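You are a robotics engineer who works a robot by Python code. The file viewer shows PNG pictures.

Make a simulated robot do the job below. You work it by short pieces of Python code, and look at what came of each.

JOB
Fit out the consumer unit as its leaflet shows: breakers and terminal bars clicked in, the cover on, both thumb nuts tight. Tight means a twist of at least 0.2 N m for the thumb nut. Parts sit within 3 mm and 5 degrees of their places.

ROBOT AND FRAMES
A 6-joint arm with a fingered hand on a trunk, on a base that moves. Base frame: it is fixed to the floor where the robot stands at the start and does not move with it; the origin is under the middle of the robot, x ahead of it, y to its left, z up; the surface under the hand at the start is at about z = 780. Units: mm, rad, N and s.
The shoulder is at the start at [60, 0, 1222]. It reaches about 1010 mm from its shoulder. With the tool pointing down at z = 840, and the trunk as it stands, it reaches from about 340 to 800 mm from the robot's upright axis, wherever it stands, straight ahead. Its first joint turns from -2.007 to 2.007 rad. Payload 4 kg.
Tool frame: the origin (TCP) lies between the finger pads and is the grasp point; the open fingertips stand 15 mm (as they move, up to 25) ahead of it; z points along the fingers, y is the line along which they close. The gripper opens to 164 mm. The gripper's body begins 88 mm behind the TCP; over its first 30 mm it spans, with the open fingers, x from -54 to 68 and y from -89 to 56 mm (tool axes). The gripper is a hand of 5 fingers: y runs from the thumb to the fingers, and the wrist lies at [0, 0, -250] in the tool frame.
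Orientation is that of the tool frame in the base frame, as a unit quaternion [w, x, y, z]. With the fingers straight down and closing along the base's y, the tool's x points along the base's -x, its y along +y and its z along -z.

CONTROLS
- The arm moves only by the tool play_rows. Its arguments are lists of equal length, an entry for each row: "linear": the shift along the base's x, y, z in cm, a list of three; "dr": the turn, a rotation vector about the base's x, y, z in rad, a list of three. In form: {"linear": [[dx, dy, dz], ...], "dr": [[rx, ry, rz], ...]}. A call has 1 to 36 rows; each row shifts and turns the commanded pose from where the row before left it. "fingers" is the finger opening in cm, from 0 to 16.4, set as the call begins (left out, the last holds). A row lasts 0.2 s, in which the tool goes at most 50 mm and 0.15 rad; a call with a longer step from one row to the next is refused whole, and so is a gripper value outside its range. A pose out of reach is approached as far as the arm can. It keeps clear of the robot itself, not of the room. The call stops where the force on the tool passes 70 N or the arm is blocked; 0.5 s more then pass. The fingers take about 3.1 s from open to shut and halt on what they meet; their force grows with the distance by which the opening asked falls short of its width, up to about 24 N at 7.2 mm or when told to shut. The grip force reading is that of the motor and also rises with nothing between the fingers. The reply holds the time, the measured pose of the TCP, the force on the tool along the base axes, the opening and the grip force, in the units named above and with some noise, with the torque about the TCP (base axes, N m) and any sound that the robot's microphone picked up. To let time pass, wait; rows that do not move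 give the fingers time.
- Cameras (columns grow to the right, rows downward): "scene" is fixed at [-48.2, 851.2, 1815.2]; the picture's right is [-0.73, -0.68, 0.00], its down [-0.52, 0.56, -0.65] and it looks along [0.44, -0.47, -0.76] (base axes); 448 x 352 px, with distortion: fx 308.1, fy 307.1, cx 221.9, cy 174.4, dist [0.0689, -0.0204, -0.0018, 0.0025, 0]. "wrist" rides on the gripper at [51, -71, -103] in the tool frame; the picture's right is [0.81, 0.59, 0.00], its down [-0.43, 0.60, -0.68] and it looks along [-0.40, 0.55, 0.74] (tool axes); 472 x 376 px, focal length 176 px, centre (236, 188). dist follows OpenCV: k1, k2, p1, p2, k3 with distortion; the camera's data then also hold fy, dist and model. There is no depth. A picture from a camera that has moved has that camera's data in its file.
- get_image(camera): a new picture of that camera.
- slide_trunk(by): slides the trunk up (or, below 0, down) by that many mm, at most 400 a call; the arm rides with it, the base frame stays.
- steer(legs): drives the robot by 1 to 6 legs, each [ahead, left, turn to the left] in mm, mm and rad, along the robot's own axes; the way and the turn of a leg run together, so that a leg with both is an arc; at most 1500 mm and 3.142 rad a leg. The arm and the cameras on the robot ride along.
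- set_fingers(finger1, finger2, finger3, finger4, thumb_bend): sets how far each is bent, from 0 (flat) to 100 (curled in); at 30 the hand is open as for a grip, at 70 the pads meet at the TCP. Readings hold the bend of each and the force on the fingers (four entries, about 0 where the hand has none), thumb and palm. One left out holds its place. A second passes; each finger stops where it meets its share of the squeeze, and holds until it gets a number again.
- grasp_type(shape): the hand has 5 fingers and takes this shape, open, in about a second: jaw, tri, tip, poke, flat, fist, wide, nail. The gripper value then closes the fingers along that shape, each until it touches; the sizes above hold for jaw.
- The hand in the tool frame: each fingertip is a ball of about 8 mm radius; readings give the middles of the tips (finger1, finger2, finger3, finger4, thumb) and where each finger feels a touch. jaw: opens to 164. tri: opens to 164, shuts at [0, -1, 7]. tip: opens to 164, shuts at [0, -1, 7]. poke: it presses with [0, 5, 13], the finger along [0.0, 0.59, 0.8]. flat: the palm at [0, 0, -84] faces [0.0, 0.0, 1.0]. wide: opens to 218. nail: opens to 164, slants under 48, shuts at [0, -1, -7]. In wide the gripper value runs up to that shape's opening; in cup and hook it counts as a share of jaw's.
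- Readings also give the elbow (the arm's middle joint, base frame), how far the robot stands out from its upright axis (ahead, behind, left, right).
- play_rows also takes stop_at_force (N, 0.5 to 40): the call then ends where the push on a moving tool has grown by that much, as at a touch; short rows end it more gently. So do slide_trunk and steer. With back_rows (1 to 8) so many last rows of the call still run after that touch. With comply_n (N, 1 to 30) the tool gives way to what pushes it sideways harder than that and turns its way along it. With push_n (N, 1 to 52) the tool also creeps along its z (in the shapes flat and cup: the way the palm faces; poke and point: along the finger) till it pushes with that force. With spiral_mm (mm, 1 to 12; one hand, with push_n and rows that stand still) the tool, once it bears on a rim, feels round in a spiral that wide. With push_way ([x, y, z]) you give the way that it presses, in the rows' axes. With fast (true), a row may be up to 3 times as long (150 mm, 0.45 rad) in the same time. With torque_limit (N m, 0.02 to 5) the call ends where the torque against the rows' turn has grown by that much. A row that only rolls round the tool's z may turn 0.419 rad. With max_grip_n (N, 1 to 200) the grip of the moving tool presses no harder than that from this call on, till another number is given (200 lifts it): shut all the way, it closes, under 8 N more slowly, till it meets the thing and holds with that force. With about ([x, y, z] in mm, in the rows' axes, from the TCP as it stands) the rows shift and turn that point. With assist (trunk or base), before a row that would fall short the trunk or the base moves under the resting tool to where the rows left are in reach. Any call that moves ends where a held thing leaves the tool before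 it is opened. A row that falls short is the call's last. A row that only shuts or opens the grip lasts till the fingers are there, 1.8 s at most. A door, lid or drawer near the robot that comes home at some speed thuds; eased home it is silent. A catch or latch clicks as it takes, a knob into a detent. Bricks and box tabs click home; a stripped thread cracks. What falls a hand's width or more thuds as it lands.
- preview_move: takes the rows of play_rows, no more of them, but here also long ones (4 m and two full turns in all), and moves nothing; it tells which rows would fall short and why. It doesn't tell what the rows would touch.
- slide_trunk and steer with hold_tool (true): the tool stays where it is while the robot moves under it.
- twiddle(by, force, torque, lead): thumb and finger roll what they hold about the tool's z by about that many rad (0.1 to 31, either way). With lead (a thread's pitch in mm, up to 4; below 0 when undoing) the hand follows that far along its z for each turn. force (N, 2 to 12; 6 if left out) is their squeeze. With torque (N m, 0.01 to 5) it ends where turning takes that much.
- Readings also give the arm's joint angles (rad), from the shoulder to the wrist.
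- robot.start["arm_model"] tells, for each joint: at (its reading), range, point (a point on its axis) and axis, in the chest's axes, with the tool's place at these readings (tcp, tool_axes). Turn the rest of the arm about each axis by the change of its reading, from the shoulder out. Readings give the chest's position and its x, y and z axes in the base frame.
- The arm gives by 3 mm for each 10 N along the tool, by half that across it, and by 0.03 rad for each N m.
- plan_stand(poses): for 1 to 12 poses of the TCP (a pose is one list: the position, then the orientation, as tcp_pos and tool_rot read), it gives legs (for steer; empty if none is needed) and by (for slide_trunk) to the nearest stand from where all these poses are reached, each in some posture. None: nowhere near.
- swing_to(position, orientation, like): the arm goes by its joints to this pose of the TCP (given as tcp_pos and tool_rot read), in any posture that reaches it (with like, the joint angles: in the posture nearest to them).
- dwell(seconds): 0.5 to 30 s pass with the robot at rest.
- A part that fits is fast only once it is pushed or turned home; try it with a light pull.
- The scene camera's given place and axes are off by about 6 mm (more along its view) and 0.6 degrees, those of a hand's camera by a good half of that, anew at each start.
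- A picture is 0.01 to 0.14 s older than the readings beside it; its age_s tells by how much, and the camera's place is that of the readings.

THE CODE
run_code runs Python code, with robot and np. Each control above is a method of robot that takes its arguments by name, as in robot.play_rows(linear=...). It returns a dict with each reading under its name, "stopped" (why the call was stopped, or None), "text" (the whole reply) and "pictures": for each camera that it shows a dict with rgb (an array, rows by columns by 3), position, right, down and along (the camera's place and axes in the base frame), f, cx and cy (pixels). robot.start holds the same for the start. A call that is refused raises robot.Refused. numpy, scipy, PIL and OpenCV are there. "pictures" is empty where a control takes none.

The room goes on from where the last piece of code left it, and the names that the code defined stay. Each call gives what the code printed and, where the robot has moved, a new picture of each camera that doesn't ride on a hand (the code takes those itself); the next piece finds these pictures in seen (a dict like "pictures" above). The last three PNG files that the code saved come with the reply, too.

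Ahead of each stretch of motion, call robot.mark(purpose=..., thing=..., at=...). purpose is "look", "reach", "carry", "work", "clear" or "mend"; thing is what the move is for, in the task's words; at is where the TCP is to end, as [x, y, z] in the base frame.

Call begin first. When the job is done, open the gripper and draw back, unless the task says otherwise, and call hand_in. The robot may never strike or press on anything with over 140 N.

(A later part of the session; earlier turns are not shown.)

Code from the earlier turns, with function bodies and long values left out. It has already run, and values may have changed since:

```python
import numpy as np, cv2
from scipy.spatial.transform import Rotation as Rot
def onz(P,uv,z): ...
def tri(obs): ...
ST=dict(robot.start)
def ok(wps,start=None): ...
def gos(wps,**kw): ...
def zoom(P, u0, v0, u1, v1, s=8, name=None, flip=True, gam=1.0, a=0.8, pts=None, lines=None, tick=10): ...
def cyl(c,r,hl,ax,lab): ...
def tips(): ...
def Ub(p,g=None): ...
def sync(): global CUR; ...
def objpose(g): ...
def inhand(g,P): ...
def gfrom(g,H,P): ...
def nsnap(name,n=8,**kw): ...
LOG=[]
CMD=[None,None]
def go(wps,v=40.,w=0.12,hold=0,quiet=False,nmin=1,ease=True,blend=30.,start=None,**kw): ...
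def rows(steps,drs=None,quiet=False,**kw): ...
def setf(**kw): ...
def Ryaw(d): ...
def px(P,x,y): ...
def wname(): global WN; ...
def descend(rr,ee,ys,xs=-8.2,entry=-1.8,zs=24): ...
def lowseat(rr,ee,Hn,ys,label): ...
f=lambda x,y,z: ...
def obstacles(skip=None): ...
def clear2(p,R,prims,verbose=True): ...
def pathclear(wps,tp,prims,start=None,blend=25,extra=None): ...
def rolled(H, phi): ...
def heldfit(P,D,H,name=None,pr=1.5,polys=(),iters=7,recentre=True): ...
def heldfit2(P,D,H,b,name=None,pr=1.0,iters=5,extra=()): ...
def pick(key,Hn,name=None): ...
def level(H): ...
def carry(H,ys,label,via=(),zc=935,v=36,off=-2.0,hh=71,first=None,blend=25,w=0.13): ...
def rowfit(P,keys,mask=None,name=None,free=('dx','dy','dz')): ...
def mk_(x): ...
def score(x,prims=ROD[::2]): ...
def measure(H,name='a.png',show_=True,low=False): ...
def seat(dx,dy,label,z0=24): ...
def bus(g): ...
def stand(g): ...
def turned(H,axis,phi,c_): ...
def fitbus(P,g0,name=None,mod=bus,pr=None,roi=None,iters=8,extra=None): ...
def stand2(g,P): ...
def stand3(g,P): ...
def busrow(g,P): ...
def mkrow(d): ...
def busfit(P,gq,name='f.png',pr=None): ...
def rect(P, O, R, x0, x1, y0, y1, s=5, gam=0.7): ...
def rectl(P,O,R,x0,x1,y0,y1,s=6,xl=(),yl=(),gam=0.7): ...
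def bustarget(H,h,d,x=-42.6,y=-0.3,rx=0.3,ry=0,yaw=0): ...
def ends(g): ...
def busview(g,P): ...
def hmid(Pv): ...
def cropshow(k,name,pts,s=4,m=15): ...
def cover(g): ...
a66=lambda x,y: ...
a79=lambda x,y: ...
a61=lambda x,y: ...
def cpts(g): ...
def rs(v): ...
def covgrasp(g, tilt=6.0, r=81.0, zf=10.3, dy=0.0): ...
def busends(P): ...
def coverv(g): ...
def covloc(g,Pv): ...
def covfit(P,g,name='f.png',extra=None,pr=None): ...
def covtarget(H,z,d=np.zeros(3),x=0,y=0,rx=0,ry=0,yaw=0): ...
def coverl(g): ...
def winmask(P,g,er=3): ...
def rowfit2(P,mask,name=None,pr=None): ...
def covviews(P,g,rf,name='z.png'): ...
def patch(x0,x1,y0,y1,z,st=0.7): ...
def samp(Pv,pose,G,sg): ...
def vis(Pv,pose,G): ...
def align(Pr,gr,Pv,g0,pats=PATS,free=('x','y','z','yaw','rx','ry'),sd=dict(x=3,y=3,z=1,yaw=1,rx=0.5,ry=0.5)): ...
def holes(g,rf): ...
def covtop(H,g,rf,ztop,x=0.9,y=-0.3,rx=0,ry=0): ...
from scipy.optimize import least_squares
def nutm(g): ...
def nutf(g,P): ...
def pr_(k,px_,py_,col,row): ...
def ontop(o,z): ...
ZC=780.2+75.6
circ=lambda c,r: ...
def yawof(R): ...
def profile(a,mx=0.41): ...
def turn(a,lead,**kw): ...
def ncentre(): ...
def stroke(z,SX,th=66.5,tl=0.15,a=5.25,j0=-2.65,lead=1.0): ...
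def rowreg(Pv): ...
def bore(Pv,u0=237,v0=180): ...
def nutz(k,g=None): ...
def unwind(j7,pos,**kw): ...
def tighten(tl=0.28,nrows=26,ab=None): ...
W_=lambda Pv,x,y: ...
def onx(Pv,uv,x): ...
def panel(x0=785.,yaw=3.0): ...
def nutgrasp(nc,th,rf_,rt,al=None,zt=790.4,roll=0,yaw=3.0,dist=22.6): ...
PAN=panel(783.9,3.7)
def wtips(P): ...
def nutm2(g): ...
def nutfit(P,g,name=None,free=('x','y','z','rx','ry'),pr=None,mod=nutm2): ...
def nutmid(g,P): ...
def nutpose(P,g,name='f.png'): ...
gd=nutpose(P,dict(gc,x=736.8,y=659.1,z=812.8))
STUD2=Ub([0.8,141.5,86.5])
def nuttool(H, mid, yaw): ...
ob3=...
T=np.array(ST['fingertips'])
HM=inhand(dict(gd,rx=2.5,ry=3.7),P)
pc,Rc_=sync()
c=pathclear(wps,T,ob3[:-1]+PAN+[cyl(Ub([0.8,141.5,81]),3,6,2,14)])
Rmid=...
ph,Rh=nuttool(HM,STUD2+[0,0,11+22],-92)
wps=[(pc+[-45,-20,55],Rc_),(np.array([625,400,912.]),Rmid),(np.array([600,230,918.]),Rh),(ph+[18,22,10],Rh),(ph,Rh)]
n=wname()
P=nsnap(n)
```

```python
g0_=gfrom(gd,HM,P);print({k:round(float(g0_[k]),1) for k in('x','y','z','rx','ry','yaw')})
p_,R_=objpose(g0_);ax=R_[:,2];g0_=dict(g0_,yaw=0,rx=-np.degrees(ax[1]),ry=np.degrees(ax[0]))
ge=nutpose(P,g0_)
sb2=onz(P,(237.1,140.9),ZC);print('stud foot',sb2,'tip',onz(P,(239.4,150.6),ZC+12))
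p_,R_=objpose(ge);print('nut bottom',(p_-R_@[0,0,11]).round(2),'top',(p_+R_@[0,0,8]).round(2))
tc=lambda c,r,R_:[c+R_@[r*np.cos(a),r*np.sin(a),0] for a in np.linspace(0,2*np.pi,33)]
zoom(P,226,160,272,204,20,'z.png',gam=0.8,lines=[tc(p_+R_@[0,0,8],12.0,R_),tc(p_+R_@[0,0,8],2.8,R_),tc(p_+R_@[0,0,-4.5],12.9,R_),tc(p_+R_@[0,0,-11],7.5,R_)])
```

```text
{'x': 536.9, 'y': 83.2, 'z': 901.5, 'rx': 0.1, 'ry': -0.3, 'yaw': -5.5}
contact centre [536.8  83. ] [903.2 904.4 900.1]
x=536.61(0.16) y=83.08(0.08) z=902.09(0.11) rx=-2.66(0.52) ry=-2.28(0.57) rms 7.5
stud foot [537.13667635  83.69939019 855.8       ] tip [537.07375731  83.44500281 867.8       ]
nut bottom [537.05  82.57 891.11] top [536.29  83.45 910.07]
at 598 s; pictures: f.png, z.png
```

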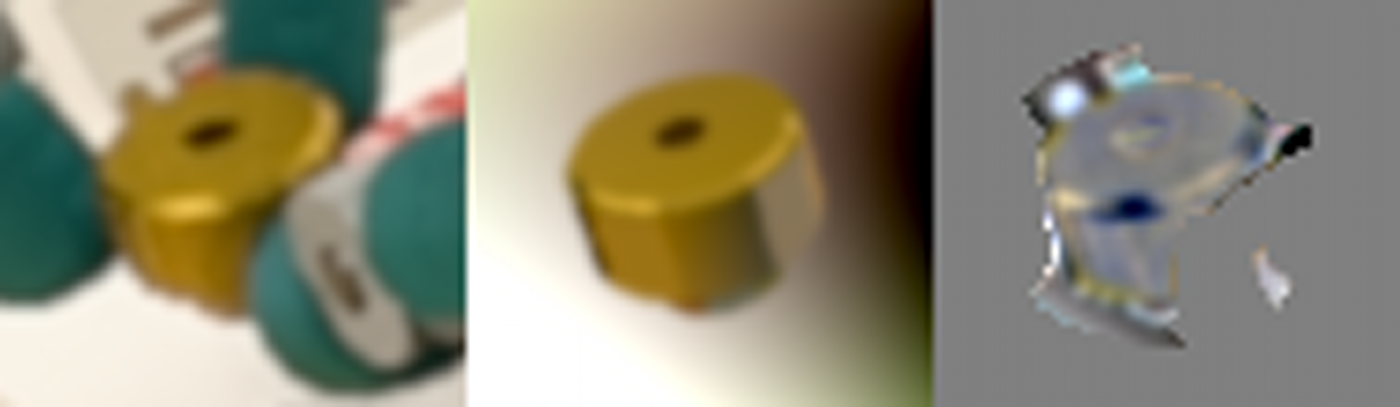

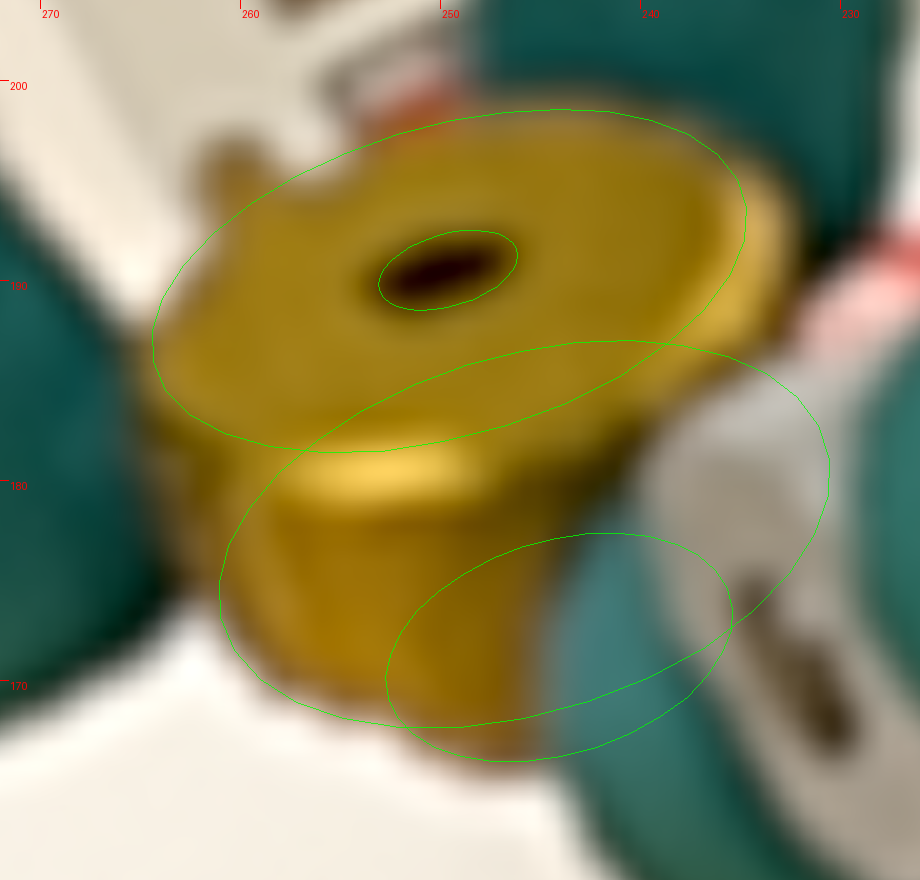

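```python
HB2=P['Rt'].T@(np.array([536.9,82.9,891.0])-P['pt'])
r=rows([[0.2,0.6,-3],[0,0,-6],[0,0,-6],[0,0,-3.5],[0,0,0],[0,0,0]]);tips()
pc,Rc_=sync();nbw=pc+Rc_@HB2;dd=np.array([537.1,83.6,0])-nbw*[1,1,0];print('nut bottom',nbw.round(2),dd.round(2))
r=rows([dd*0.8+[0,0,-0.7]]+[[0,0,-1.5]]*10+[[0,0,0]],stop_at_force=2.5);tips()
n=wname();P=nsnap(n);nbw=P['pt']+P['Rt']@HB2;print(n,'nut bottom',nbw.round(2),'above cover',nbw[2]-ZC)
zoom(P,215,145,280,210,11,'z.png',gam=1.0,lines=[circ([537.1,83.6,ZC],3.6)])
```

```text
t 599.1 pos [522.2  83.7 888.5] rd [522.1, 83.8, 888.8] yaw -91.8 z [ 0.353 -0.038 -0.935] F [-0.3, -0.3, -0.3] M [0.02, -0.01, 0.02] open 103.0 grip 4.8  
   > mean force: [0.02, -0.1, -0.63]
   > touch: [-, [12.1, 17.4, 11.4], [-9.8, 18.1, 10.8], -, [0.3, -0.2, 7.3]]
tips [[112.5, -35.1, -11.4], [17.0, 21.4, 12.4], [-15.1, 20.9, 12.2], [-111.8, -35.9, -9.7], [0.4, -6.1, 5.9]] bend [0.0, 59.0, 59.0, 0.0, 70.0] ff [0.0, 2.8, 3.3, 0.0, 3.3, 0.1]
nut bottom [537.23  83.51 872.24] [-0.13  0.09  0.  ]
t 601.5 pos [521.2  83.5 877.6] rd [521.6, 83.4, 877.2] yaw -91.8 z [ 0.352 -0.036 -0.935] F [-2.6, -0.4, -0.8] M [0.01, 0.02, -0.04] open 103.1 grip 5.3 STOP stopped in row 10: the force on the tool changed by as much as was asked; the commanded pose now lies on the row's line, as far along as the tool got
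   > touch: [-, [12.8, 18.3, 11.0], [-10.0, 17.8, 11.0], -, [0.2, -0.9, 7.5]]
   > stopped in row 10: the force on the tool changed by as much as was asked; the commanded pose now lies on the row's line, as far along as the tool got
tips [[112.5, -35.1, -11.4], [18.2, 21.4, 12.2], [-15.1, 20.9, 12.2], [-111.8, -35.9, -9.7], [0.4, -6.1, 5.9]] bend [0.0, 59.0, 59.0, 0.0, 70.0] ff [0.0, 2.4, 3.4, 0.0, 5.1, 0.0]
W181 nut bottom [536.22  83.31 861.35] above cover 5.550932155520286
at 602 s; pictures: scene, w.png, z.png
```

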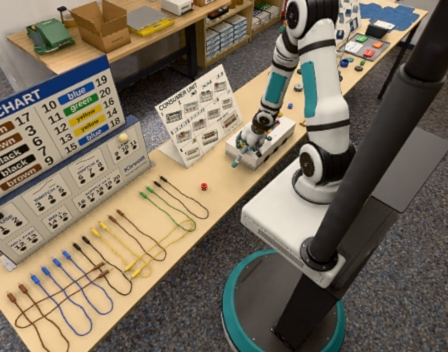

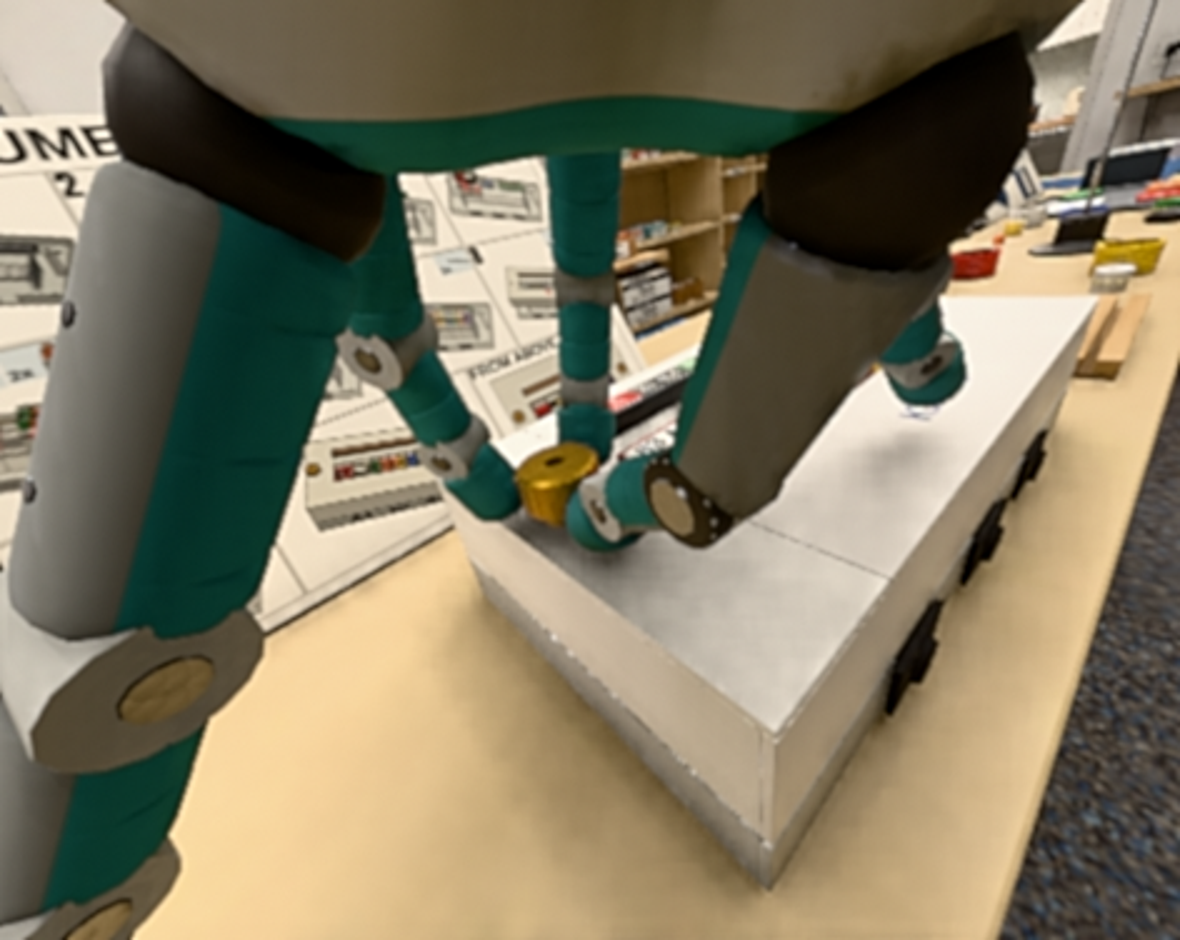

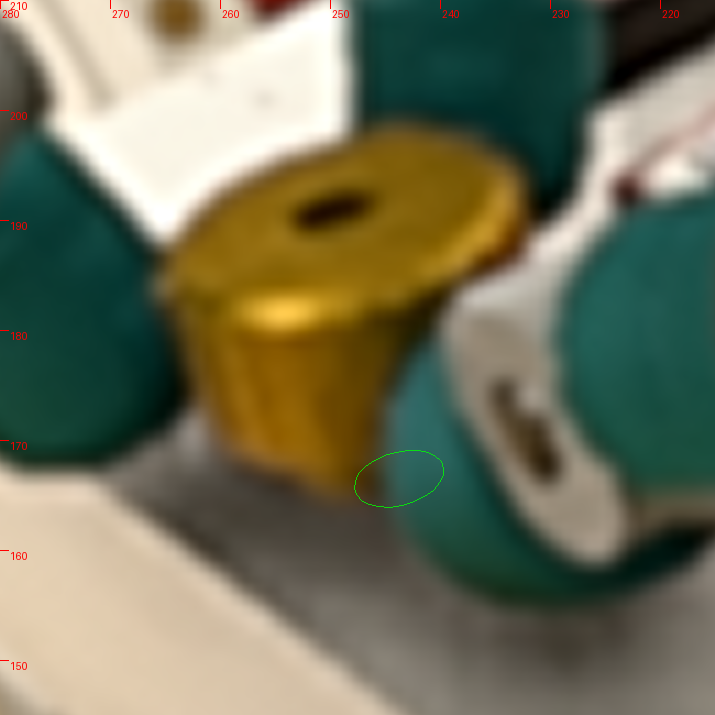

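```python
robot.mark(purpose='reach',thing='second thumb nut',at=[536,83,883])
setf(finger2=55,finger3=55,thumb_bend=68.3)
assert max(ST['finger forces'])<1.5
n=wname();P=nsnap(n,show_=False);uv=bore(P,250,190);print(n,uv,[onz(P,uv,z).round(1) for z in (881,880,879)])
r=rows([[0,0,5],[0,0,10],[0,0,11]]);tips()
pc,Rc_=sync()
wps=[(np.array([536.3,83.3,906.]),Ryaw(-60))]
print(ok(wps),ST['joint angles'],[ (j['range']) for j in robot.start['arm_model']['joints']] if 'joints' in robot.start['arm_model'] else robot.start['arm_model'])
```

```text
t 602.8 pos [522.2  84.7 877.6] rd [522.0, 85.0, 877.6] yaw -91.7 z [ 0.352 -0.037 -0.935] F [0.3, 0.7, 0.5] M [-0.02, 0.01, -0.03] open 101.5 grip 0.0  
   > mean force: [-0.42, -0.36, -0.05]
tips [[112.5, -35.1, -11.4], [24.7, 31.4, 8.1], [-24.4, 32.4, 7.6], [-111.8, -35.9, -9.7], [-0.1, -11.6, 6.4]] bend [0.0, 54.0, 54.0, 0.0, 68.0] ff [0.0, 0.0, 0.0, 0.0, 0.1, 0.1]
W182 [249.21701901 190.51852905] [array([535.3,  85.4, 881. ]), array([537. ,  84.5, 880. ]), array([538.8,  83.7, 879. ])]
t 603.8 pos [521.4  84.6 903.5] rd [521.8, 85.1, 902.8] yaw -91.8 z [ 0.353 -0.037 -0.935] F [0.6, 0.0, -0.4] M [0.02, 0.0, -0.01] open 101.5 grip 0.2  
tips [[112.5, -35.1, -11.4], [23.4, 30.6, 5.4], [-23.3, 31.4, 7.6], [-111.8, -35.9, -9.7], [-0.1, -11.6, 6.4]] bend [0.0, 55.0, 55.0, 0.0, 68.0] ff [0.1, 0.1, 0.0, 0.0, 0.1, 0.0]
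PREVIEW: would fall short: row 3 (row 3: joint 4 at its end (1 is at the shoulder); short by 6.0 mm and 0.227 rad; another posture of the arm reaches the last pose; with assist the robot looks for a place from which the rows are in reach)
False [0.483, 0.48, 0.0, 2.384, -1.131, -0.145, 0.703] {'at': [0.39095, 0.19757, 0.0, 1.97851, -0.00017, 0.96552, -1.96175], 'range': [[-1.95477, 1.95477], [-0.31416, 2.70526], [0.0, 0.0], [0.03491, 2.56563], [-2.86234, 2.86234], [-1.41372, 1.41372], [-3.00197, 3.00197]], 'point': [[58.8, -0.3, -99.6], [58.7, -0.4, 0.4], [77.8, -8.3, 104.2], [157.7, -41.4, 338.7], [276.6, -90.4, 297.3], [485.8, -176.5, 141.1], [485.9, -176.5, 71.1]], 'axis': [[0.001, 0.0003, -1.0], [0.3811, 0.9245, 0.0007], [0.0, 0.0, 0.0], [0.3811, 0.9245, 0.0007], [0.7609, -0.3132, -0.5683], [0.381, 0.9246, 0.0005], [0.0011, 0.0001, -1.0]], 'slides': [False, False, False, False, False, False, False], 'tcp': [486.0, -176.4, -108.9], 'tool_axes': [[-1.0, -0.0001, -0.0011], [-0.0001, 1.0, 0.0001], [0.0011, 0.0001, -1.0]]}
at 604 s; pictures: scene
```

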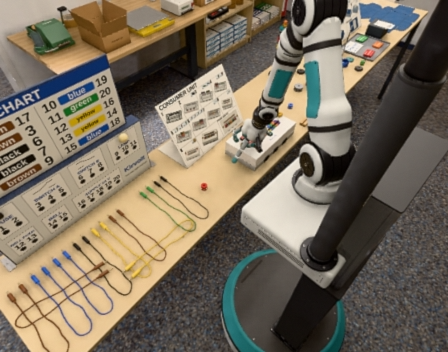

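```python
import inspect
import pprint
pprint.pprint(robot.start['arm_model'])
print({k:ST[k] for k in ST if k not in('text','pictures')})
print(CMD)
```

```text
{'at': [0.39095, 0.19757, 0.0, 1.97851, -0.00017, 0.96552, -1.96175],
 'axis': [[0.001, 0.0003, -1.0],
          [0.3811, 0.9245, 0.0007],
          [0.0, 0.0, 0.0],
          [0.3811, 0.9245, 0.0007],
          [0.7609, -0.3132, -0.5683],
          [0.381, 0.9246, 0.0005],
          [0.0011, 0.0001, -1.0]],
 'point': [[58.8, -0.3, -99.6],
           [58.7, -0.4, 0.4],
           [77.8, -8.3, 104.2],
           [157.7, -41.4, 338.7],
           [276.6, -90.4, 297.3],
           [485.8, -176.5, 141.1],
           [485.9, -176.5, 71.1]],
 'range': [[-1.95477, 1.95477],
           [-0.31416, 2.70526],
           [0.0, 0.0],
           [0.03491, 2.56563],
           [-2.86234, 2.86234],
           [-1.41372, 1.41372],
           [-3.00197, 3.00197]],
 'slides': [False, False, False, False, False, False, False],
 'tcp': [486.0, -176.4, -108.9],
 'tool_axes': [[-1.0, -0.0001, -0.0011],
               [-0.0001, 1.0, 0.0001],
               [0.0011, 0.0001, -1.0]]}
{'stopped': None, 'time_s': 603.8, 'tcp_pos': [521.8, 85.1, 902.8], 'tool_rot': [0.138, 0.708, 0.683, 0.115], 'wrist_force': [0.6, 0.0, -0.4], 'moment': [0.02, 0.0, -0.01], 'opening': 101.5, 'grip_force': 0.2, 'shape': 'fingers', 'bend': [0.0, 55.0, 55.0, 0.0, 68.0], 'finger forces': [0.1, 0.1, 0.0, 0.0, 0.1, 0.0], 'fingertips': [[112.5, -35.1, -11.4], [23.4, 30.6, 5.4], [-23.3, 31.4, 7.6], [-111.8, -35.9, -9.7], [-0.1, -11.6, 6.4]], 'joint angles': [0.483, 0.48, 0.0, 2.384, -1.131, -0.145, 0.703], 'elbow': [305.6, 164.8, 1516.8], "joints allow a turn about the tool's z of": [2.269, -3.84], 'trunk travel left (down, up)': [-750.0, 240.0], 'robot x, y, heading':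 [69.4, 253.8, 0.002], 'stands out': [507.0, 311.0, 308.0, 308.0], 'chest position': [68.0, 254.9, 1221.7], 'chest axes': [[1.0, 0.001, -0.0009], [-0.001, 1.0, -0.0003], [0.0009, 0.0003, 1.0]]}
[array([521.44602689,  84.48496398, 903.51039293]), array([[ 0.04032595,  0.93481701,  0.35283279],
       [ 0.99888864, -0.02909415, -0.0370811 ],
       [-0.02439867,  0.353936  , -0.93495134]]), True]
at 604 s; pictures: none, as the robot has not moved
```

```python
AM=robot.start['arm_model']
def fk(q):
    T=np.eye(4)
    for i in range(7):
        a=np.array(AM['axis'][i]);
        if np.linalg.norm(a)<0.5: continue
        a=a/np.linalg.norm(a);p=np.array(AM['point'][i]);Ri=Rot.from_rotvec(a*(q[i]-AM['at'][i])).as_matrix()
        Ti=np.eye(4);Ti[:3,:3]=Ri;Ti[:3,3]=p-Ri@p;T=T@Ti
    p=T[:3,:3]@np.array(AM['tcp'])+T[:3,3];R=T[:3,:3]@np.array(AM['tool_axes']).T
    C=np.array(ST['chest axes']).T
    return np.array(ST['chest position'])+C@p,C@R
q0=np.array(ST['joint angles']);p,R=fk(q0);pc,Rc_=sync();print(p,pc,Rot.from_matrix(R@Rc_.T).as_rotvec())
dP=pc-p
def ik(p,R,qi):
    idx=[0,1,3,4,5,6]
    def f(x):
        q=np.array(qi,float);q[idx]=x;pp,RR=fk(q);return np.r_[pp+dP-p,300*Rot.from_matrix(RR@R.T).as_rotvec()]
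    s=least_squares(f,np.array(qi)[idx]);q=np.array(qi,float);q[idx]=s.x;return q,s.cost
for yw in (-90,-60,-30,0,42):
    print(yw,ik(np.array([536.5,84,905]),Ryaw(yw),[0.4,0.53,0,2.25,0,0.36,-1])[0].round(3))
q1=ik(np.array([536.5,84,905]),Ryaw(-30),[0.4,0.53,0,2.25,0,0.36,-1])[0]
for t in np.linspace(0,1,11):
    p,R=fk(q0+(q1-q0)*t);print(round(t,1),(p+dP).round(1),round(yawof(R),1),R[:,2].round(3))
```

```text
[521.59185252  85.16587776 905.23801464] [521.43380443  84.58585046 903.46864299] [-6.52262216e-05 -6.21932188e-04  2.86820738e-04]
-90 [ 0.394  0.571  0.     2.094 -0.     0.478 -0.393]
-60 [ 0.394  0.571  0.     2.093 -0.     0.478 -0.917]
-30 [ 0.394  0.571  0.     2.093 -0.     0.478 -1.44 ]
0 [ 0.394  0.571  0.     2.093 -0.     0.478 -1.964]
42 [ 0.394  0.571  0.     2.093 -0.     0.478 -2.697]
0.0 [521.4  84.6 903.5] -91.8 [ 0.354 -0.037 -0.935]
0.1 [525.9  69.6 903.4] -85.1 [ 0.329 -0.089 -0.94 ]
0.2 [528.3  57.6 903.3] -78.8 [ 0.297 -0.131 -0.946]
0.3 [529.3  48.7 903.1] -73.1 [ 0.259 -0.16  -0.952]
0.4 [529.3  43.3 902.8] -67.5 [ 0.218 -0.176 -0.96 ]
0.5 [528.8  41.5 902.5] -62.0 [ 0.174 -0.179 -0.968]
0.6 [528.4  43.3 902.2] -56.3 [ 0.131 -0.169 -0.977]
0.7 [528.5  48.6 902. ] -50.2 [ 0.09  -0.145 -0.985]
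0.8 [529.6  57.3 902.3] -43.7 [ 0.054 -0.108 -0.993]
0.9 [532.2  69.2 903.2] -37.0 [ 0.023 -0.059 -0.998]
1.0 [536.5  84.  905. ] -30.0 [-0.  0. -1.]
at 604 s; pictures: none, as the robot has not moved
```

```python
def ik3(p,qw,qi):
    def f(x):
        q=np.array([x[0],x[1],0,x[2],*qw]);return fk(q)[0]+dP-p
    s=least_squares(f,np.array(qi)[[0,1,3]]);return np.array([s.x[0],s.x[1],0,s.x[2],*qw])
W=[(-1.131,-0.145,0.703),(-0.9,-0.15,0.43),(-0.5,-0.15,-0.06),(-0.15,-0.13,-0.51),(0,-0.05,-0.76),(0,0.1,-0.85),(0,0.25,-0.94),(0,0.38,-1.05),(0,0.478,-1.17)]
q=q0.copy();PS=[]
for i,w in enumerate(W):
    t=i/(len(W)-1);pt=pc+(np.array([536.5,84,903])-pc)*t
    q=ik3(pt,w,q);p,R=fk(q);PS.append((p+dP,R));print(q.round(3),(p+dP).round(1),round(yawof(R),1),R[:,2].round(3))
PS[0]=(CMD[0],CMD[1]);PS[-1]=(PS[-1][0],Ryaw(yawof(PS[-1][1])))
stp=[PS[i+1][0]-PS[i][0] for i in range(len(PS)-1)];drs=[Rot.from_matrix(PS[i+1][1]@PS[i][1].T).as_rotvec() for i in range(len(PS)-1)]
print([round(np.linalg.norm(d),3) for d in drs])
r=robot.preview_move(linear=[(s/10).tolist() for s in stp],dr=[d.tolist() for d in drs]);print(r['text'])
```

```text
[ 0.483  0.48   0.     2.384 -1.131 -0.145  0.703] [521.4  84.6 903.5] -91.8 [ 0.354 -0.037 -0.935]
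[ 0.473  0.481  0.     2.393 -0.9   -0.15   0.43 ] [523.3  84.5 903.4] -88.5 [ 0.367 -0.056 -0.929]
[ 0.445  0.481  0.     2.404 -0.5   -0.15  -0.06 ] [525.2  84.4 903.4] -81.2 [ 0.373 -0.098 -0.923]
[ 0.413  0.481  0.     2.399 -0.15  -0.13  -0.51 ] [527.1  84.4 903.3] -73.5 [ 0.356 -0.134 -0.925]
[ 0.4    0.484  0.     2.365  0.    -0.05  -0.76 ] [529.   84.3 903.2] -67.6 [ 0.31  -0.131 -0.942]
[ 0.399  0.496  0.     2.297  0.     0.1   -0.85 ] [530.9  84.2 903.2] -63.2 [ 0.227 -0.095 -0.969]
[ 0.397  0.519  0.     2.221  0.     0.25  -0.94 ] [532.7  84.1 903.1] -58.5 [ 0.139 -0.058 -0.989]
[ 0.396  0.549  0.     2.149  0.     0.38  -1.05 ] [534.6  84.1 903.1] -52.4 [ 0.059 -0.025 -0.998]
[ 0.394  0.577  0.     2.09   0.     0.478 -1.17 ] [536.5  84.  903. ] -45.5 [-0.003  0.001 -1.   ]
[np.float64(0.058), np.float64(0.127), np.float64(0.139), np.float64(0.123), np.float64(0.131), np.float64(0.134), np.float64(0.142), np.float64(0.137)]
every row is in reach
fingertips at the last pose, as now bent (base frame): [[432.0, 139.0, 914.0], [543.0, 122.0, 897.0], [576.0, 90.0, 896.0], [590.0, -21.0, 913.0], [528.0, 76.0, 896.0]]
at 604 s; pictures: scene
```

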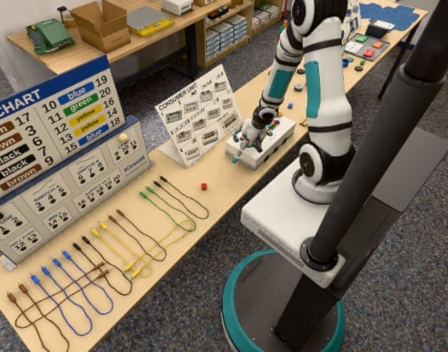

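```python
pr=profile(1.48)
stp2=stp+[np.zeros(3)]*(len(pr)+1);drs2=drs+[np.array([0,0,x]) for x in pr]+[np.zeros(3)]
r=robot.preview_move(linear=[(s/10).tolist() for s in stp2],dr=[d.tolist() for d in drs2]);print(r['text'])
assert 'every row' in r['text']
robot.mark(purpose='reach',thing='second thumb nut',at=[536.5,84,883])
rows(stp2,drs2);print(ST['joint angles']);tips()
n=wname();Pv=nsnap(n);print(n)
```

```text
every row is in reach
fingertips at the last pose, as now bent (base frame): [[472.0, -15.0, 914.0], [500.0, 93.0, 897.0], [535.0, 123.0, 896.0], [646.0, 127.0, 913.0], [545.0, 75.0, 896.0]]
t 607.0 pos [536.4  83.5 902.8] rd [536.3, 84.3, 903.6] yaw 39.5 z [-0.005 -0.003 -1.   ] F [0.0, -0.4, 0.1] M [-0.03, 0.02, -0.02] open 101.5 grip 0.1  
[0.394, 0.576, 0.0, 2.094, -0.005, 0.471, -2.648]
tips [[112.5, -35.1, -11.4], [23.4, 30.6, 5.4], [-23.3, 31.4, 7.6], [-111.8, -35.9, -9.7], [-0.1, -11.6, 6.4]] bend [0.0, 55.0, 55.0, 0.0, 68.0] ff [0.0, 0.0, 0.0, 0.0, 0.0, 0.1]
W183
at 607 s; pictures: scene, w.png
```

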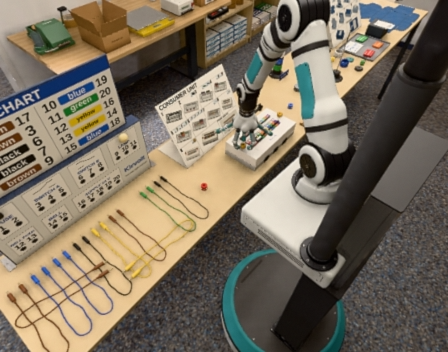

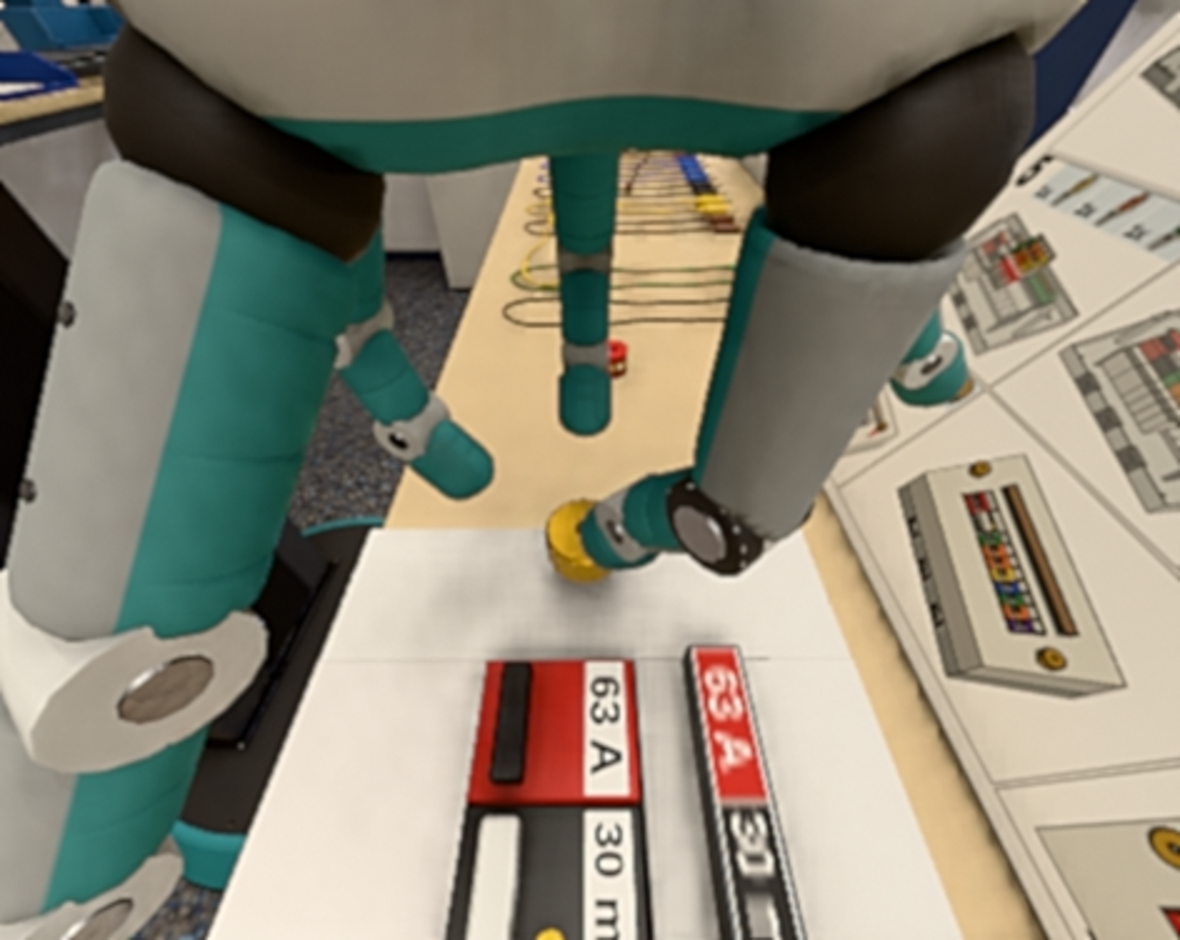

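```python
setf(finger2=61,finger3=61,thumb_bend=61)
n=wname();Pv=nsnap(n);print(n)
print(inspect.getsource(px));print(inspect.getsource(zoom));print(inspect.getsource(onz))
print(px(Pv,np.array([536.5,84,880])))
```

```text
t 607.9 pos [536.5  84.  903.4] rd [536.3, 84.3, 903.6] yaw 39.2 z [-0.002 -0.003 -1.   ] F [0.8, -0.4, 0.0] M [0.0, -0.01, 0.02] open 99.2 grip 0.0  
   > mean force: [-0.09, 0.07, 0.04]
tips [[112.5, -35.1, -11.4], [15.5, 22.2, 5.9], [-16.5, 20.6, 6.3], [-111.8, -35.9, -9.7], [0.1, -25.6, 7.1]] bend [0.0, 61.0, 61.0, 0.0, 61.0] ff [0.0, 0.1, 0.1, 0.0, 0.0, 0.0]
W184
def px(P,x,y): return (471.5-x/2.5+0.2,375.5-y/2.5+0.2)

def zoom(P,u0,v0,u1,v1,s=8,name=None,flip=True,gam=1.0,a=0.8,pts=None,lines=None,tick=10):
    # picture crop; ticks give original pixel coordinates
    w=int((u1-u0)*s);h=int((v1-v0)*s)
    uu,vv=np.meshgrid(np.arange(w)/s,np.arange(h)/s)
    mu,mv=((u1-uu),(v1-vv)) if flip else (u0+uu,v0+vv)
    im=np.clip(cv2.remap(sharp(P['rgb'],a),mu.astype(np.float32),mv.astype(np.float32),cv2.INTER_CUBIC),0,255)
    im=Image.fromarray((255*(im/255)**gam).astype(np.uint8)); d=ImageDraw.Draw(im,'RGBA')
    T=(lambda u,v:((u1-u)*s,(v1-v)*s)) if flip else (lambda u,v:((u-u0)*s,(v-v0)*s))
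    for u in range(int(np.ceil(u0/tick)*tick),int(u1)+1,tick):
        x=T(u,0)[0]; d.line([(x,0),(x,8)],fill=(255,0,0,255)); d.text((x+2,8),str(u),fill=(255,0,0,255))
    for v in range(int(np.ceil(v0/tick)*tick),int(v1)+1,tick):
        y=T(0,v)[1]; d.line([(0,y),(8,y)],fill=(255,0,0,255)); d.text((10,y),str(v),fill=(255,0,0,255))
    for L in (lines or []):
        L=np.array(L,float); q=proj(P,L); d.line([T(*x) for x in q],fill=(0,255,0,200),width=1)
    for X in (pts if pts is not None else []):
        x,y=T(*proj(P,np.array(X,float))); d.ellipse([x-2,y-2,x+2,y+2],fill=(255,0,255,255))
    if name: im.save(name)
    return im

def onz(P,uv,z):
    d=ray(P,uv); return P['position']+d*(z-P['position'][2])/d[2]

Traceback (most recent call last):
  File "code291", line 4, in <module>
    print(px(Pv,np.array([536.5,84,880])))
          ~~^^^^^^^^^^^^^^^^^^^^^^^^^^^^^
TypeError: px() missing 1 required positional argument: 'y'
at 608 s; pictures: scene, w.png
```

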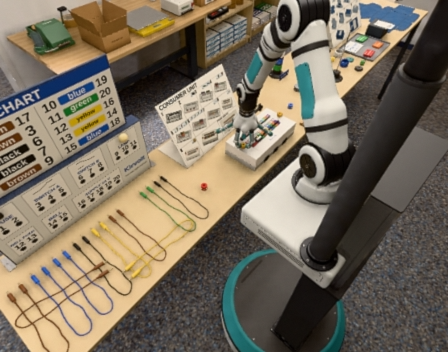

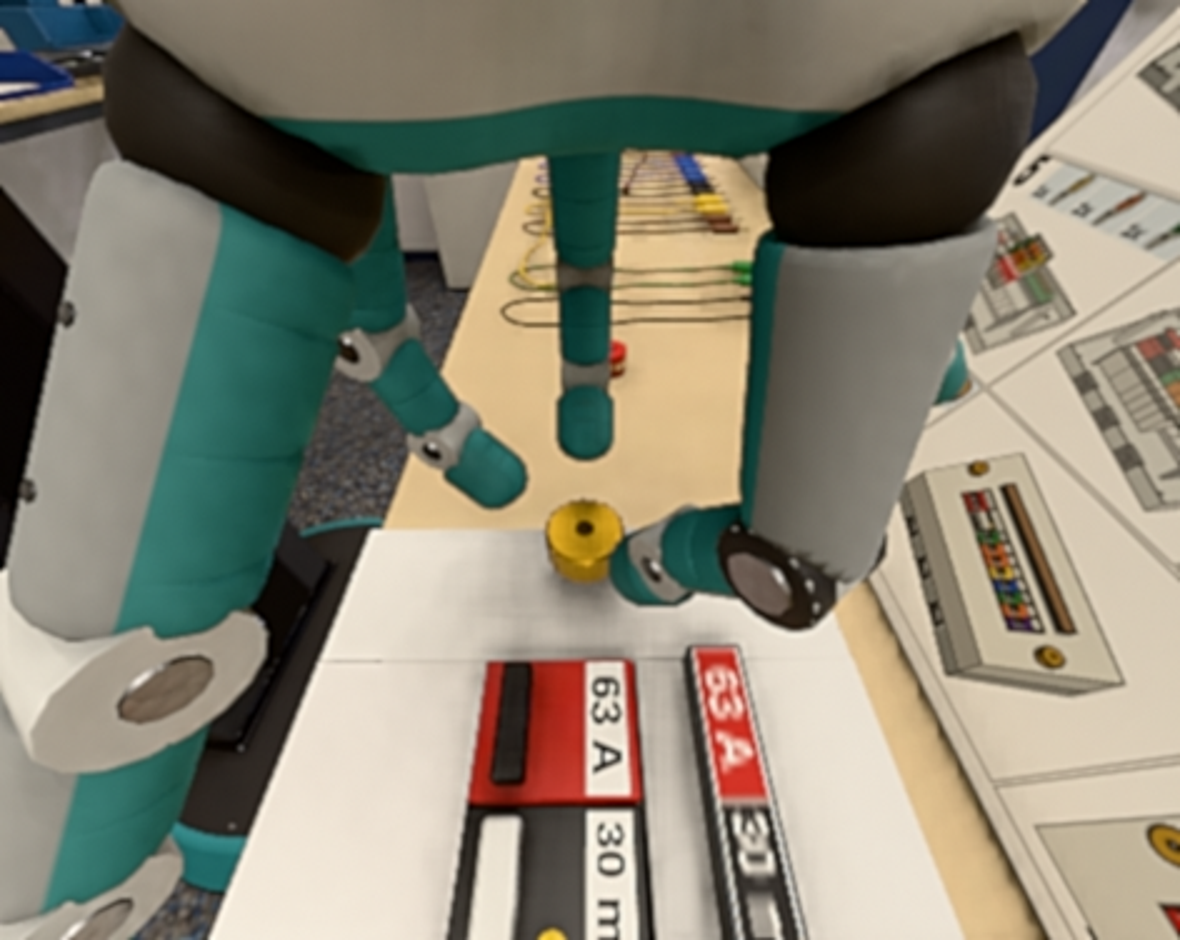

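```python
uv=px(Pv,585,527);print(uv)
b=bore(Pv,int(round(uv[0])),int(round(uv[1])));print(b,[onz(Pv,b,z).round(2) for z in (879,880,881)])
PvA=(Pv,b)
zoom(Pv,215,140,260,182,s=16,name='z.png')
for L in LOG[-60:]:
    pass
print([(l['p0'].round(1).tolist(),l['kw']) for l in LOG if 'torque_limit' in l['kw']])
```

```text
(237.7, 164.89999999999998)
[237.56074544 164.21289476] [array([536.52,  85.45, 879.  ]), array([536.57,  84.76, 880.  ]), array([536.62,  84.07, 881.  ])]
[([557.8, -199.8, 884.4], {'torque_limit': 0.15}), ([555.3, -200.6, 884.2], {'torque_limit': 0.15}), ([553.8, -200.3, 880.8], {'torque_limit': 0.15}), ([555.1, -201.4, 880.4], {'torque_limit': 0.15}), ([554.6, -200.1, 880.2], {'torque_limit': 0.15}), ([554.0, -202.5, 876.6], {'torque_limit': 0.28, 'about': [0.2, 1.5, 0.0]})]
at 608 s; pictures: z.png
```

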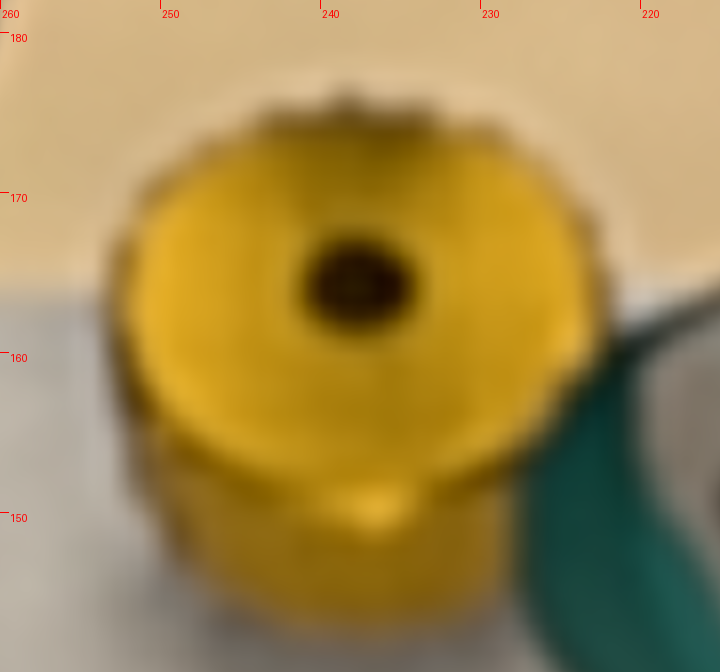

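```python
go([(np.array([536.6,84.2,883.0]),Ryaw(39.4))],v=12,hold=1)
n=wname();Pv=nsnap(n,show_=False);b=bore(Pv);print(b,tri([PvA,(Pv,b)]),[onz(Pv,b,z).round(2) for z in (879,880,881)]);PvB=(Pv,b)
assert max(ST['finger forces'])<1.5
robot.mark(purpose='work',thing='second thumb nut',at=[536.6,84.2,882])
setf(finger2=70,finger3=70,thumb_bend=66.5);ncentre()
```

```text
t 609.2 pos [537.1  83.9 881.6] rd [538.4, 83.2, 881.6] yaw 39.3 z [-0.003 -0.002 -1.   ] F [-0.4, -0.7, 0.4] M [0.04, -0.02, 0.02] open 99.2 grip 0.1  
[238.20525657 179.94148936] (array([536.25610437,  90.60833702, 871.56209118]), [array([-0.2,  0. ]), array([ 0.2, -0. ])]) [array([536.93,  84.43, 879.  ]), array([537. ,  83.6, 880. ]), array([537.07,  82.77, 881.  ])]
t 610.5 pos [537.9  84.6 882.8] rd [537.5, 84.7, 882.5] yaw 39.2 z [-0.004 -0.001 -1.   ] F [1.8, -2.8, 1.1] M [0.1, 0.07, 0.03] open 100.7 grip 10.0  
   > mean force: [0.66, -0.83, 1.58]
   > touch: [-, [8.2, 11.6, 11.7], [-6.7, 10.2, 12.2], -, [-0.1, -12.2, 6.8]]
tips [[112.5, -35.1, -11.4], [11.8, 16.0, 12.0], [-10.7, 15.2, 11.9], [-111.8, -35.9, -9.7], [-0.2, -17.4, 7.3]] bend [0.0, 62.0, 62.0, 0.0, 66.0] ff [0.0, 3.9, 5.2, 0.1, 10.1, 0.0]
nut centre tool [1.4 0.8] world [536.3  84.3 876.8] contact z [11.7 12.2  6.8]
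at 610 s; pictures: scene
```

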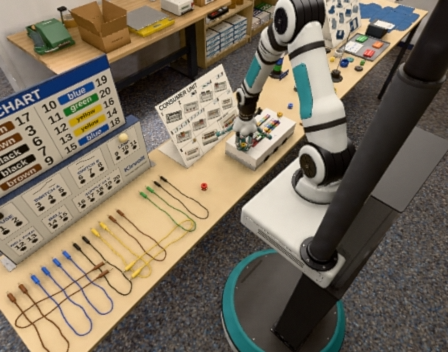

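```python
r=turn(5.25,1.0,torque_limit=0.1);tips();ncentre();print(ST['joint angles'])
n=wname();Pv=nsnap(n)
```

```text
t 614.0 pos [537.8  84.  882.1] rd [537.4, 85.1, 882.0] yaw 98.5 z [ 0.004 -0.001 -1.   ] F [0.6, 1.0, 2.9] M [-0.01, 0.04, 0.03] open 100.8 grip 8.2  
   > touch: [-, [6.8, 10.5, 12.2], [-8.5, 10.4, 12.4], -, [-1.3, -12.2, 7.7]]
tips [[112.5, -35.1, -11.4], [12.3, 15.2, 12.2], [-11.7, 15.6, 11.9], [-111.8, -35.9, -9.7], [0.2, -16.5, 8.5]] bend [0.0, 62.0, 62.0, 0.0, 67.0] ff [0.1, 3.7, 5.4, 0.1, 7.6, 0.0]
nut centre tool [-0.4  1.1] world [536.7  84.2 876.1] contact z [12.2 12.4  7.7]
[0.396, 0.627, 0.0, 2.084, 0.002, 0.424, 2.595]
at 614 s; pictures: scene, w.png
```

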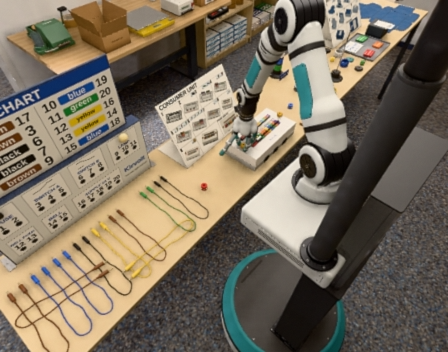

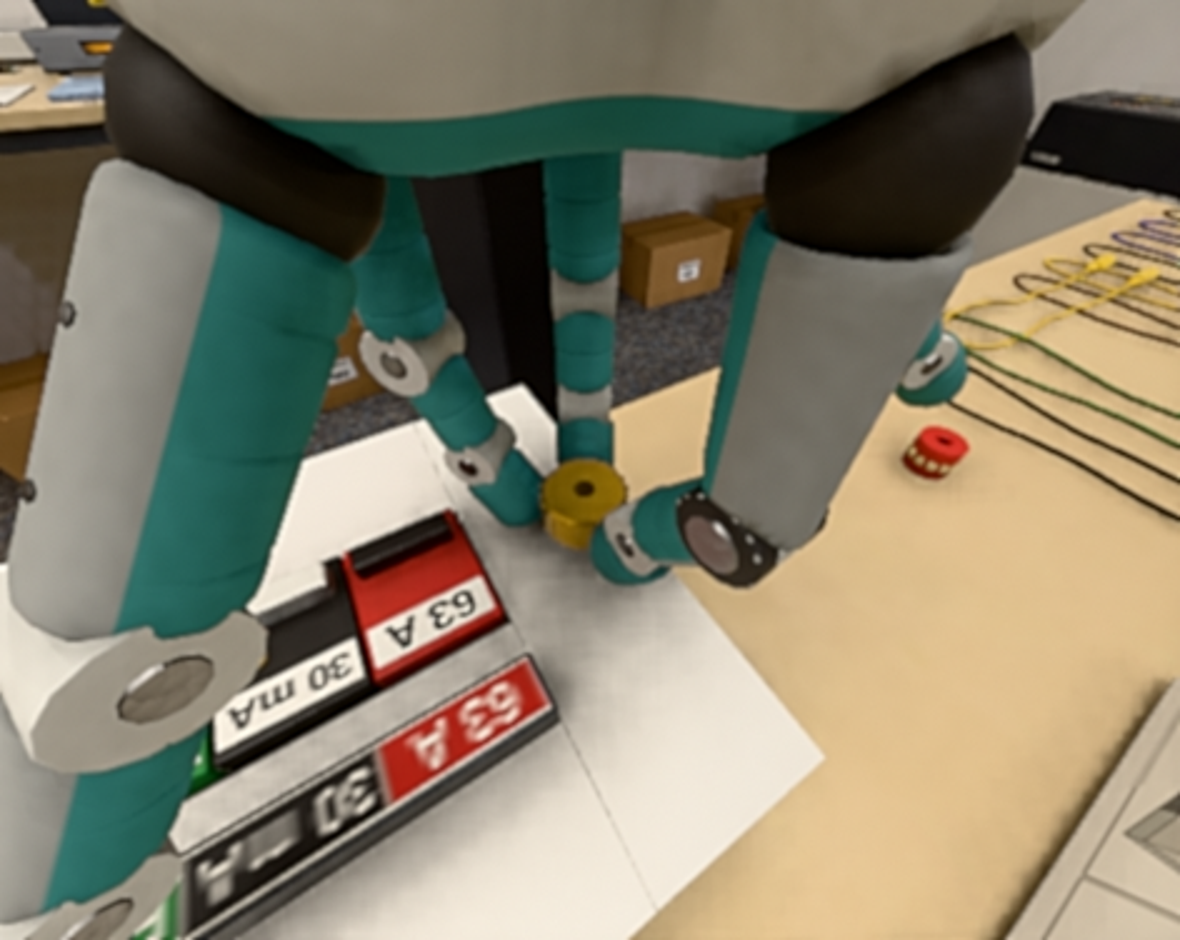

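```python
robot.mark(purpose='work',thing='second thumb nut',at=[536.9,84.2,881.2])
r=stroke(882.0,[537.0,84.2],tl=0.09,lead=0.9)
```

```text
t 615.3 pos [537.1  83.9 881.8] rd [537.6, 83.5, 881.5] yaw 98.5 z [ 0.004 -0.    -1.   ] F [0.2, 0.0, -0.1] M [0.0, 0.03, -0.03] open 99.7 grip 0.1  
   > mean force: [-0.02, 0.18, 0.4]
tips [[112.5, -35.1, -11.4], [17.6, 23.1, 9.3], [-18.3, 23.7, 8.7], [-111.8, -35.9, -9.7], [-0.6, -27.9, 6.9]] bend [0.0, 59.0, 58.0, 0.0, 61.0] ff [0.0, 0.1, 0.0, 0.0, 0.1, 0.1]
t 618.7 pos [536.1  84.9 882. ] rd [536.3, 85.1, 882.0] yaw 39.0 z [-0.003  0.001 -1.   ] F [0.0, -0.1, 0.2] M [0.02, -0.01, -0.02] open 99.7 grip 0.0  
   NUT TOP [536.33  84.81 879.  ] [array([-0.1,  0.2]), array([-0.1, -0.2])] [[536.2, 85.0, 879.0]] v [237.75 179.16]
t 620.0 pos [537.1  83.6 883.8] rd [537.2, 82.9, 883.7] yaw 38.7 z [-0.001  0.002 -1.   ] F [0.5, -2.9, 1.6] M [0.07, 0.05, -0.02] open 100.5 grip 9.1  
   > mean force: [0.62, -1.18, 1.4]
   > touch: [-, [7.7, 11.7, 12.9], [-7.7, 11.4, 11.3], -, [-0.9, -11.7, 7.1]]
tips [[112.5, -35.1, -11.4], [12.1, 15.2, 11.2], [-11.4, 15.8, 10.6], [-111.8, -35.9, -9.7], [-0.2, -16.7, 7.2]] bend [0.0, 62.0, 62.0, 0.0, 66.0] ff [0.1, 4.5, 4.1, 0.0, 9.8, 0.1]
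nut centre tool [0.1 1.4] world [536.2  84.6 877.8] contact z [12.9 11.3  7.1]
t 623.5 pos [536.3  83.9 882.2] rd [537.0, 84.0, 882.3] yaw 98.3 z [-0.003  0.004 -1.   ] F [-1.2, -1.0, 2.7] M [0.03, -0.01, 0.0] open 100.9 grip 7.3  
   > touch: [-, [8.3, 9.7, 12.2], [-7.3, 10.1, 11.3], -, [0.1, -12.0, 10.0]]
tips [[112.5, -35.1, -11.4], [13.3, 14.4, 11.6], [-11.2, 14.7, 11.1], [-111.8, -35.9, -9.7], [0.4, -17.9, 9.9]] bend [0.0, 62.0, 63.0, 0.0, 69.0] ff [0.1, 4.7, 3.7, 0.1, 5.4, 0.0]
nut centre tool [0.6 0.5] world [535.9  83.2 876.2] contact z [12.2 11.3 10. ]
at 624 s; pictures: scene
```

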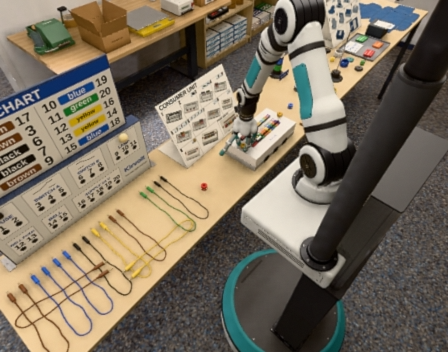

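```python
robot.mark(purpose='work',thing='second thumb nut',at=[536.7,84.2,880.3])
r=stroke(881.0,[536.8,84.2],tl=0.09,lead=0.9)
```

```text
t 624.8 pos [537.1  84.6 880.3] rd [536.6, 85.0, 880.3] yaw 98.3 z [-0.004  0.003 -1.   ] F [-0.5, 0.4, 0.1] M [0.0, 0.0, 0.0] open 99.7 grip 0.0  
   > mean force: [-0.25, -0.4, 0.27]
tips [[112.5, -35.1, -11.4], [16.2, 23.4, 9.0], [-17.0, 23.5, 8.6], [-111.8, -35.9, -9.7], [-0.3, -26.4, 7.1]] bend [0.0, 59.0, 59.0, 0.0, 61.0] ff [0.0, 0.0, 0.0, 0.1, 0.1, 0.0]
t 628.3 pos [537.   85.  881.4] rd [536.5, 85.3, 880.7] yaw 38.8 z [-0.006 -0.003 -1.   ] F [0.0, 0.7, 0.4] M [0.02, 0.0, 0.0] open 99.7 grip 0.0  
   NUT TOP [536.9   85.07 878.73] [array([-0.1,  0.3]), array([-0.1, -0.3])] [[536.8, 85.3, 878.7]] v [238.16 179.69]
t 629.5 pos [537.4  83.7 882.2] rd [537.1, 83.7, 882.5] yaw 38.5 z [-0.007 -0.002 -1.   ] F [0.7, -1.2, 1.1] M [0.11, 0.07, 0.0] open 100.5 grip 8.8  
   > mean force: [0.63, -0.34, 0.7]
   > touch: [-, [7.9, 11.4, 10.7], [-7.7, 10.0, 11.3], -, [0.4, -12.5, 5.9]]
tips [[112.5, -35.1, -11.4], [10.5, 15.1, 10.7], [-10.6, 16.2, 10.7], [-111.8, -35.9, -9.7], [-0.2, -16.6, 6.1]] bend [0.0, 62.0, 63.0, 0.0, 65.0] ff [0.1, 4.3, 3.7, 0.1, 8.6, 0.0]
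nut centre tool [0.1 0.8] world [536.7  84.3 876.2] contact z [10.7 11.3  5.9]
t 632.7 pos [538.   85.3 880.6] rd [537.7, 85.4, 880.9] yaw 97.8 z [-0.002 -0.003 -1.   ] F [0.1, 2.7, 2.2] M [-0.03, 0.08, 0.05] open 100.5 grip 11.1  
   > touch: [-, [8.4, 10.4, 11.9], [-7.2, 10.6, 11.6], -, [-0.4, -12.4, 5.6]]
tips [[112.5, -35.1, -11.4], [11.5, 14.3, 12.7], [-11.3, 15.3, 11.9], [-111.8, -35.9, -9.7], [-0.2, -16.6, 6.1]] bend [0.0, 62.0, 62.0, 0.0, 65.0] ff [0.1, 5.1, 5.2, 0.1, 10.1, 0.0]
nut centre tool [-0.   0.8] world [537.3  85.2 874.6] contact z [11.9 11.6  5.6]
at 633 s; pictures: scene
```

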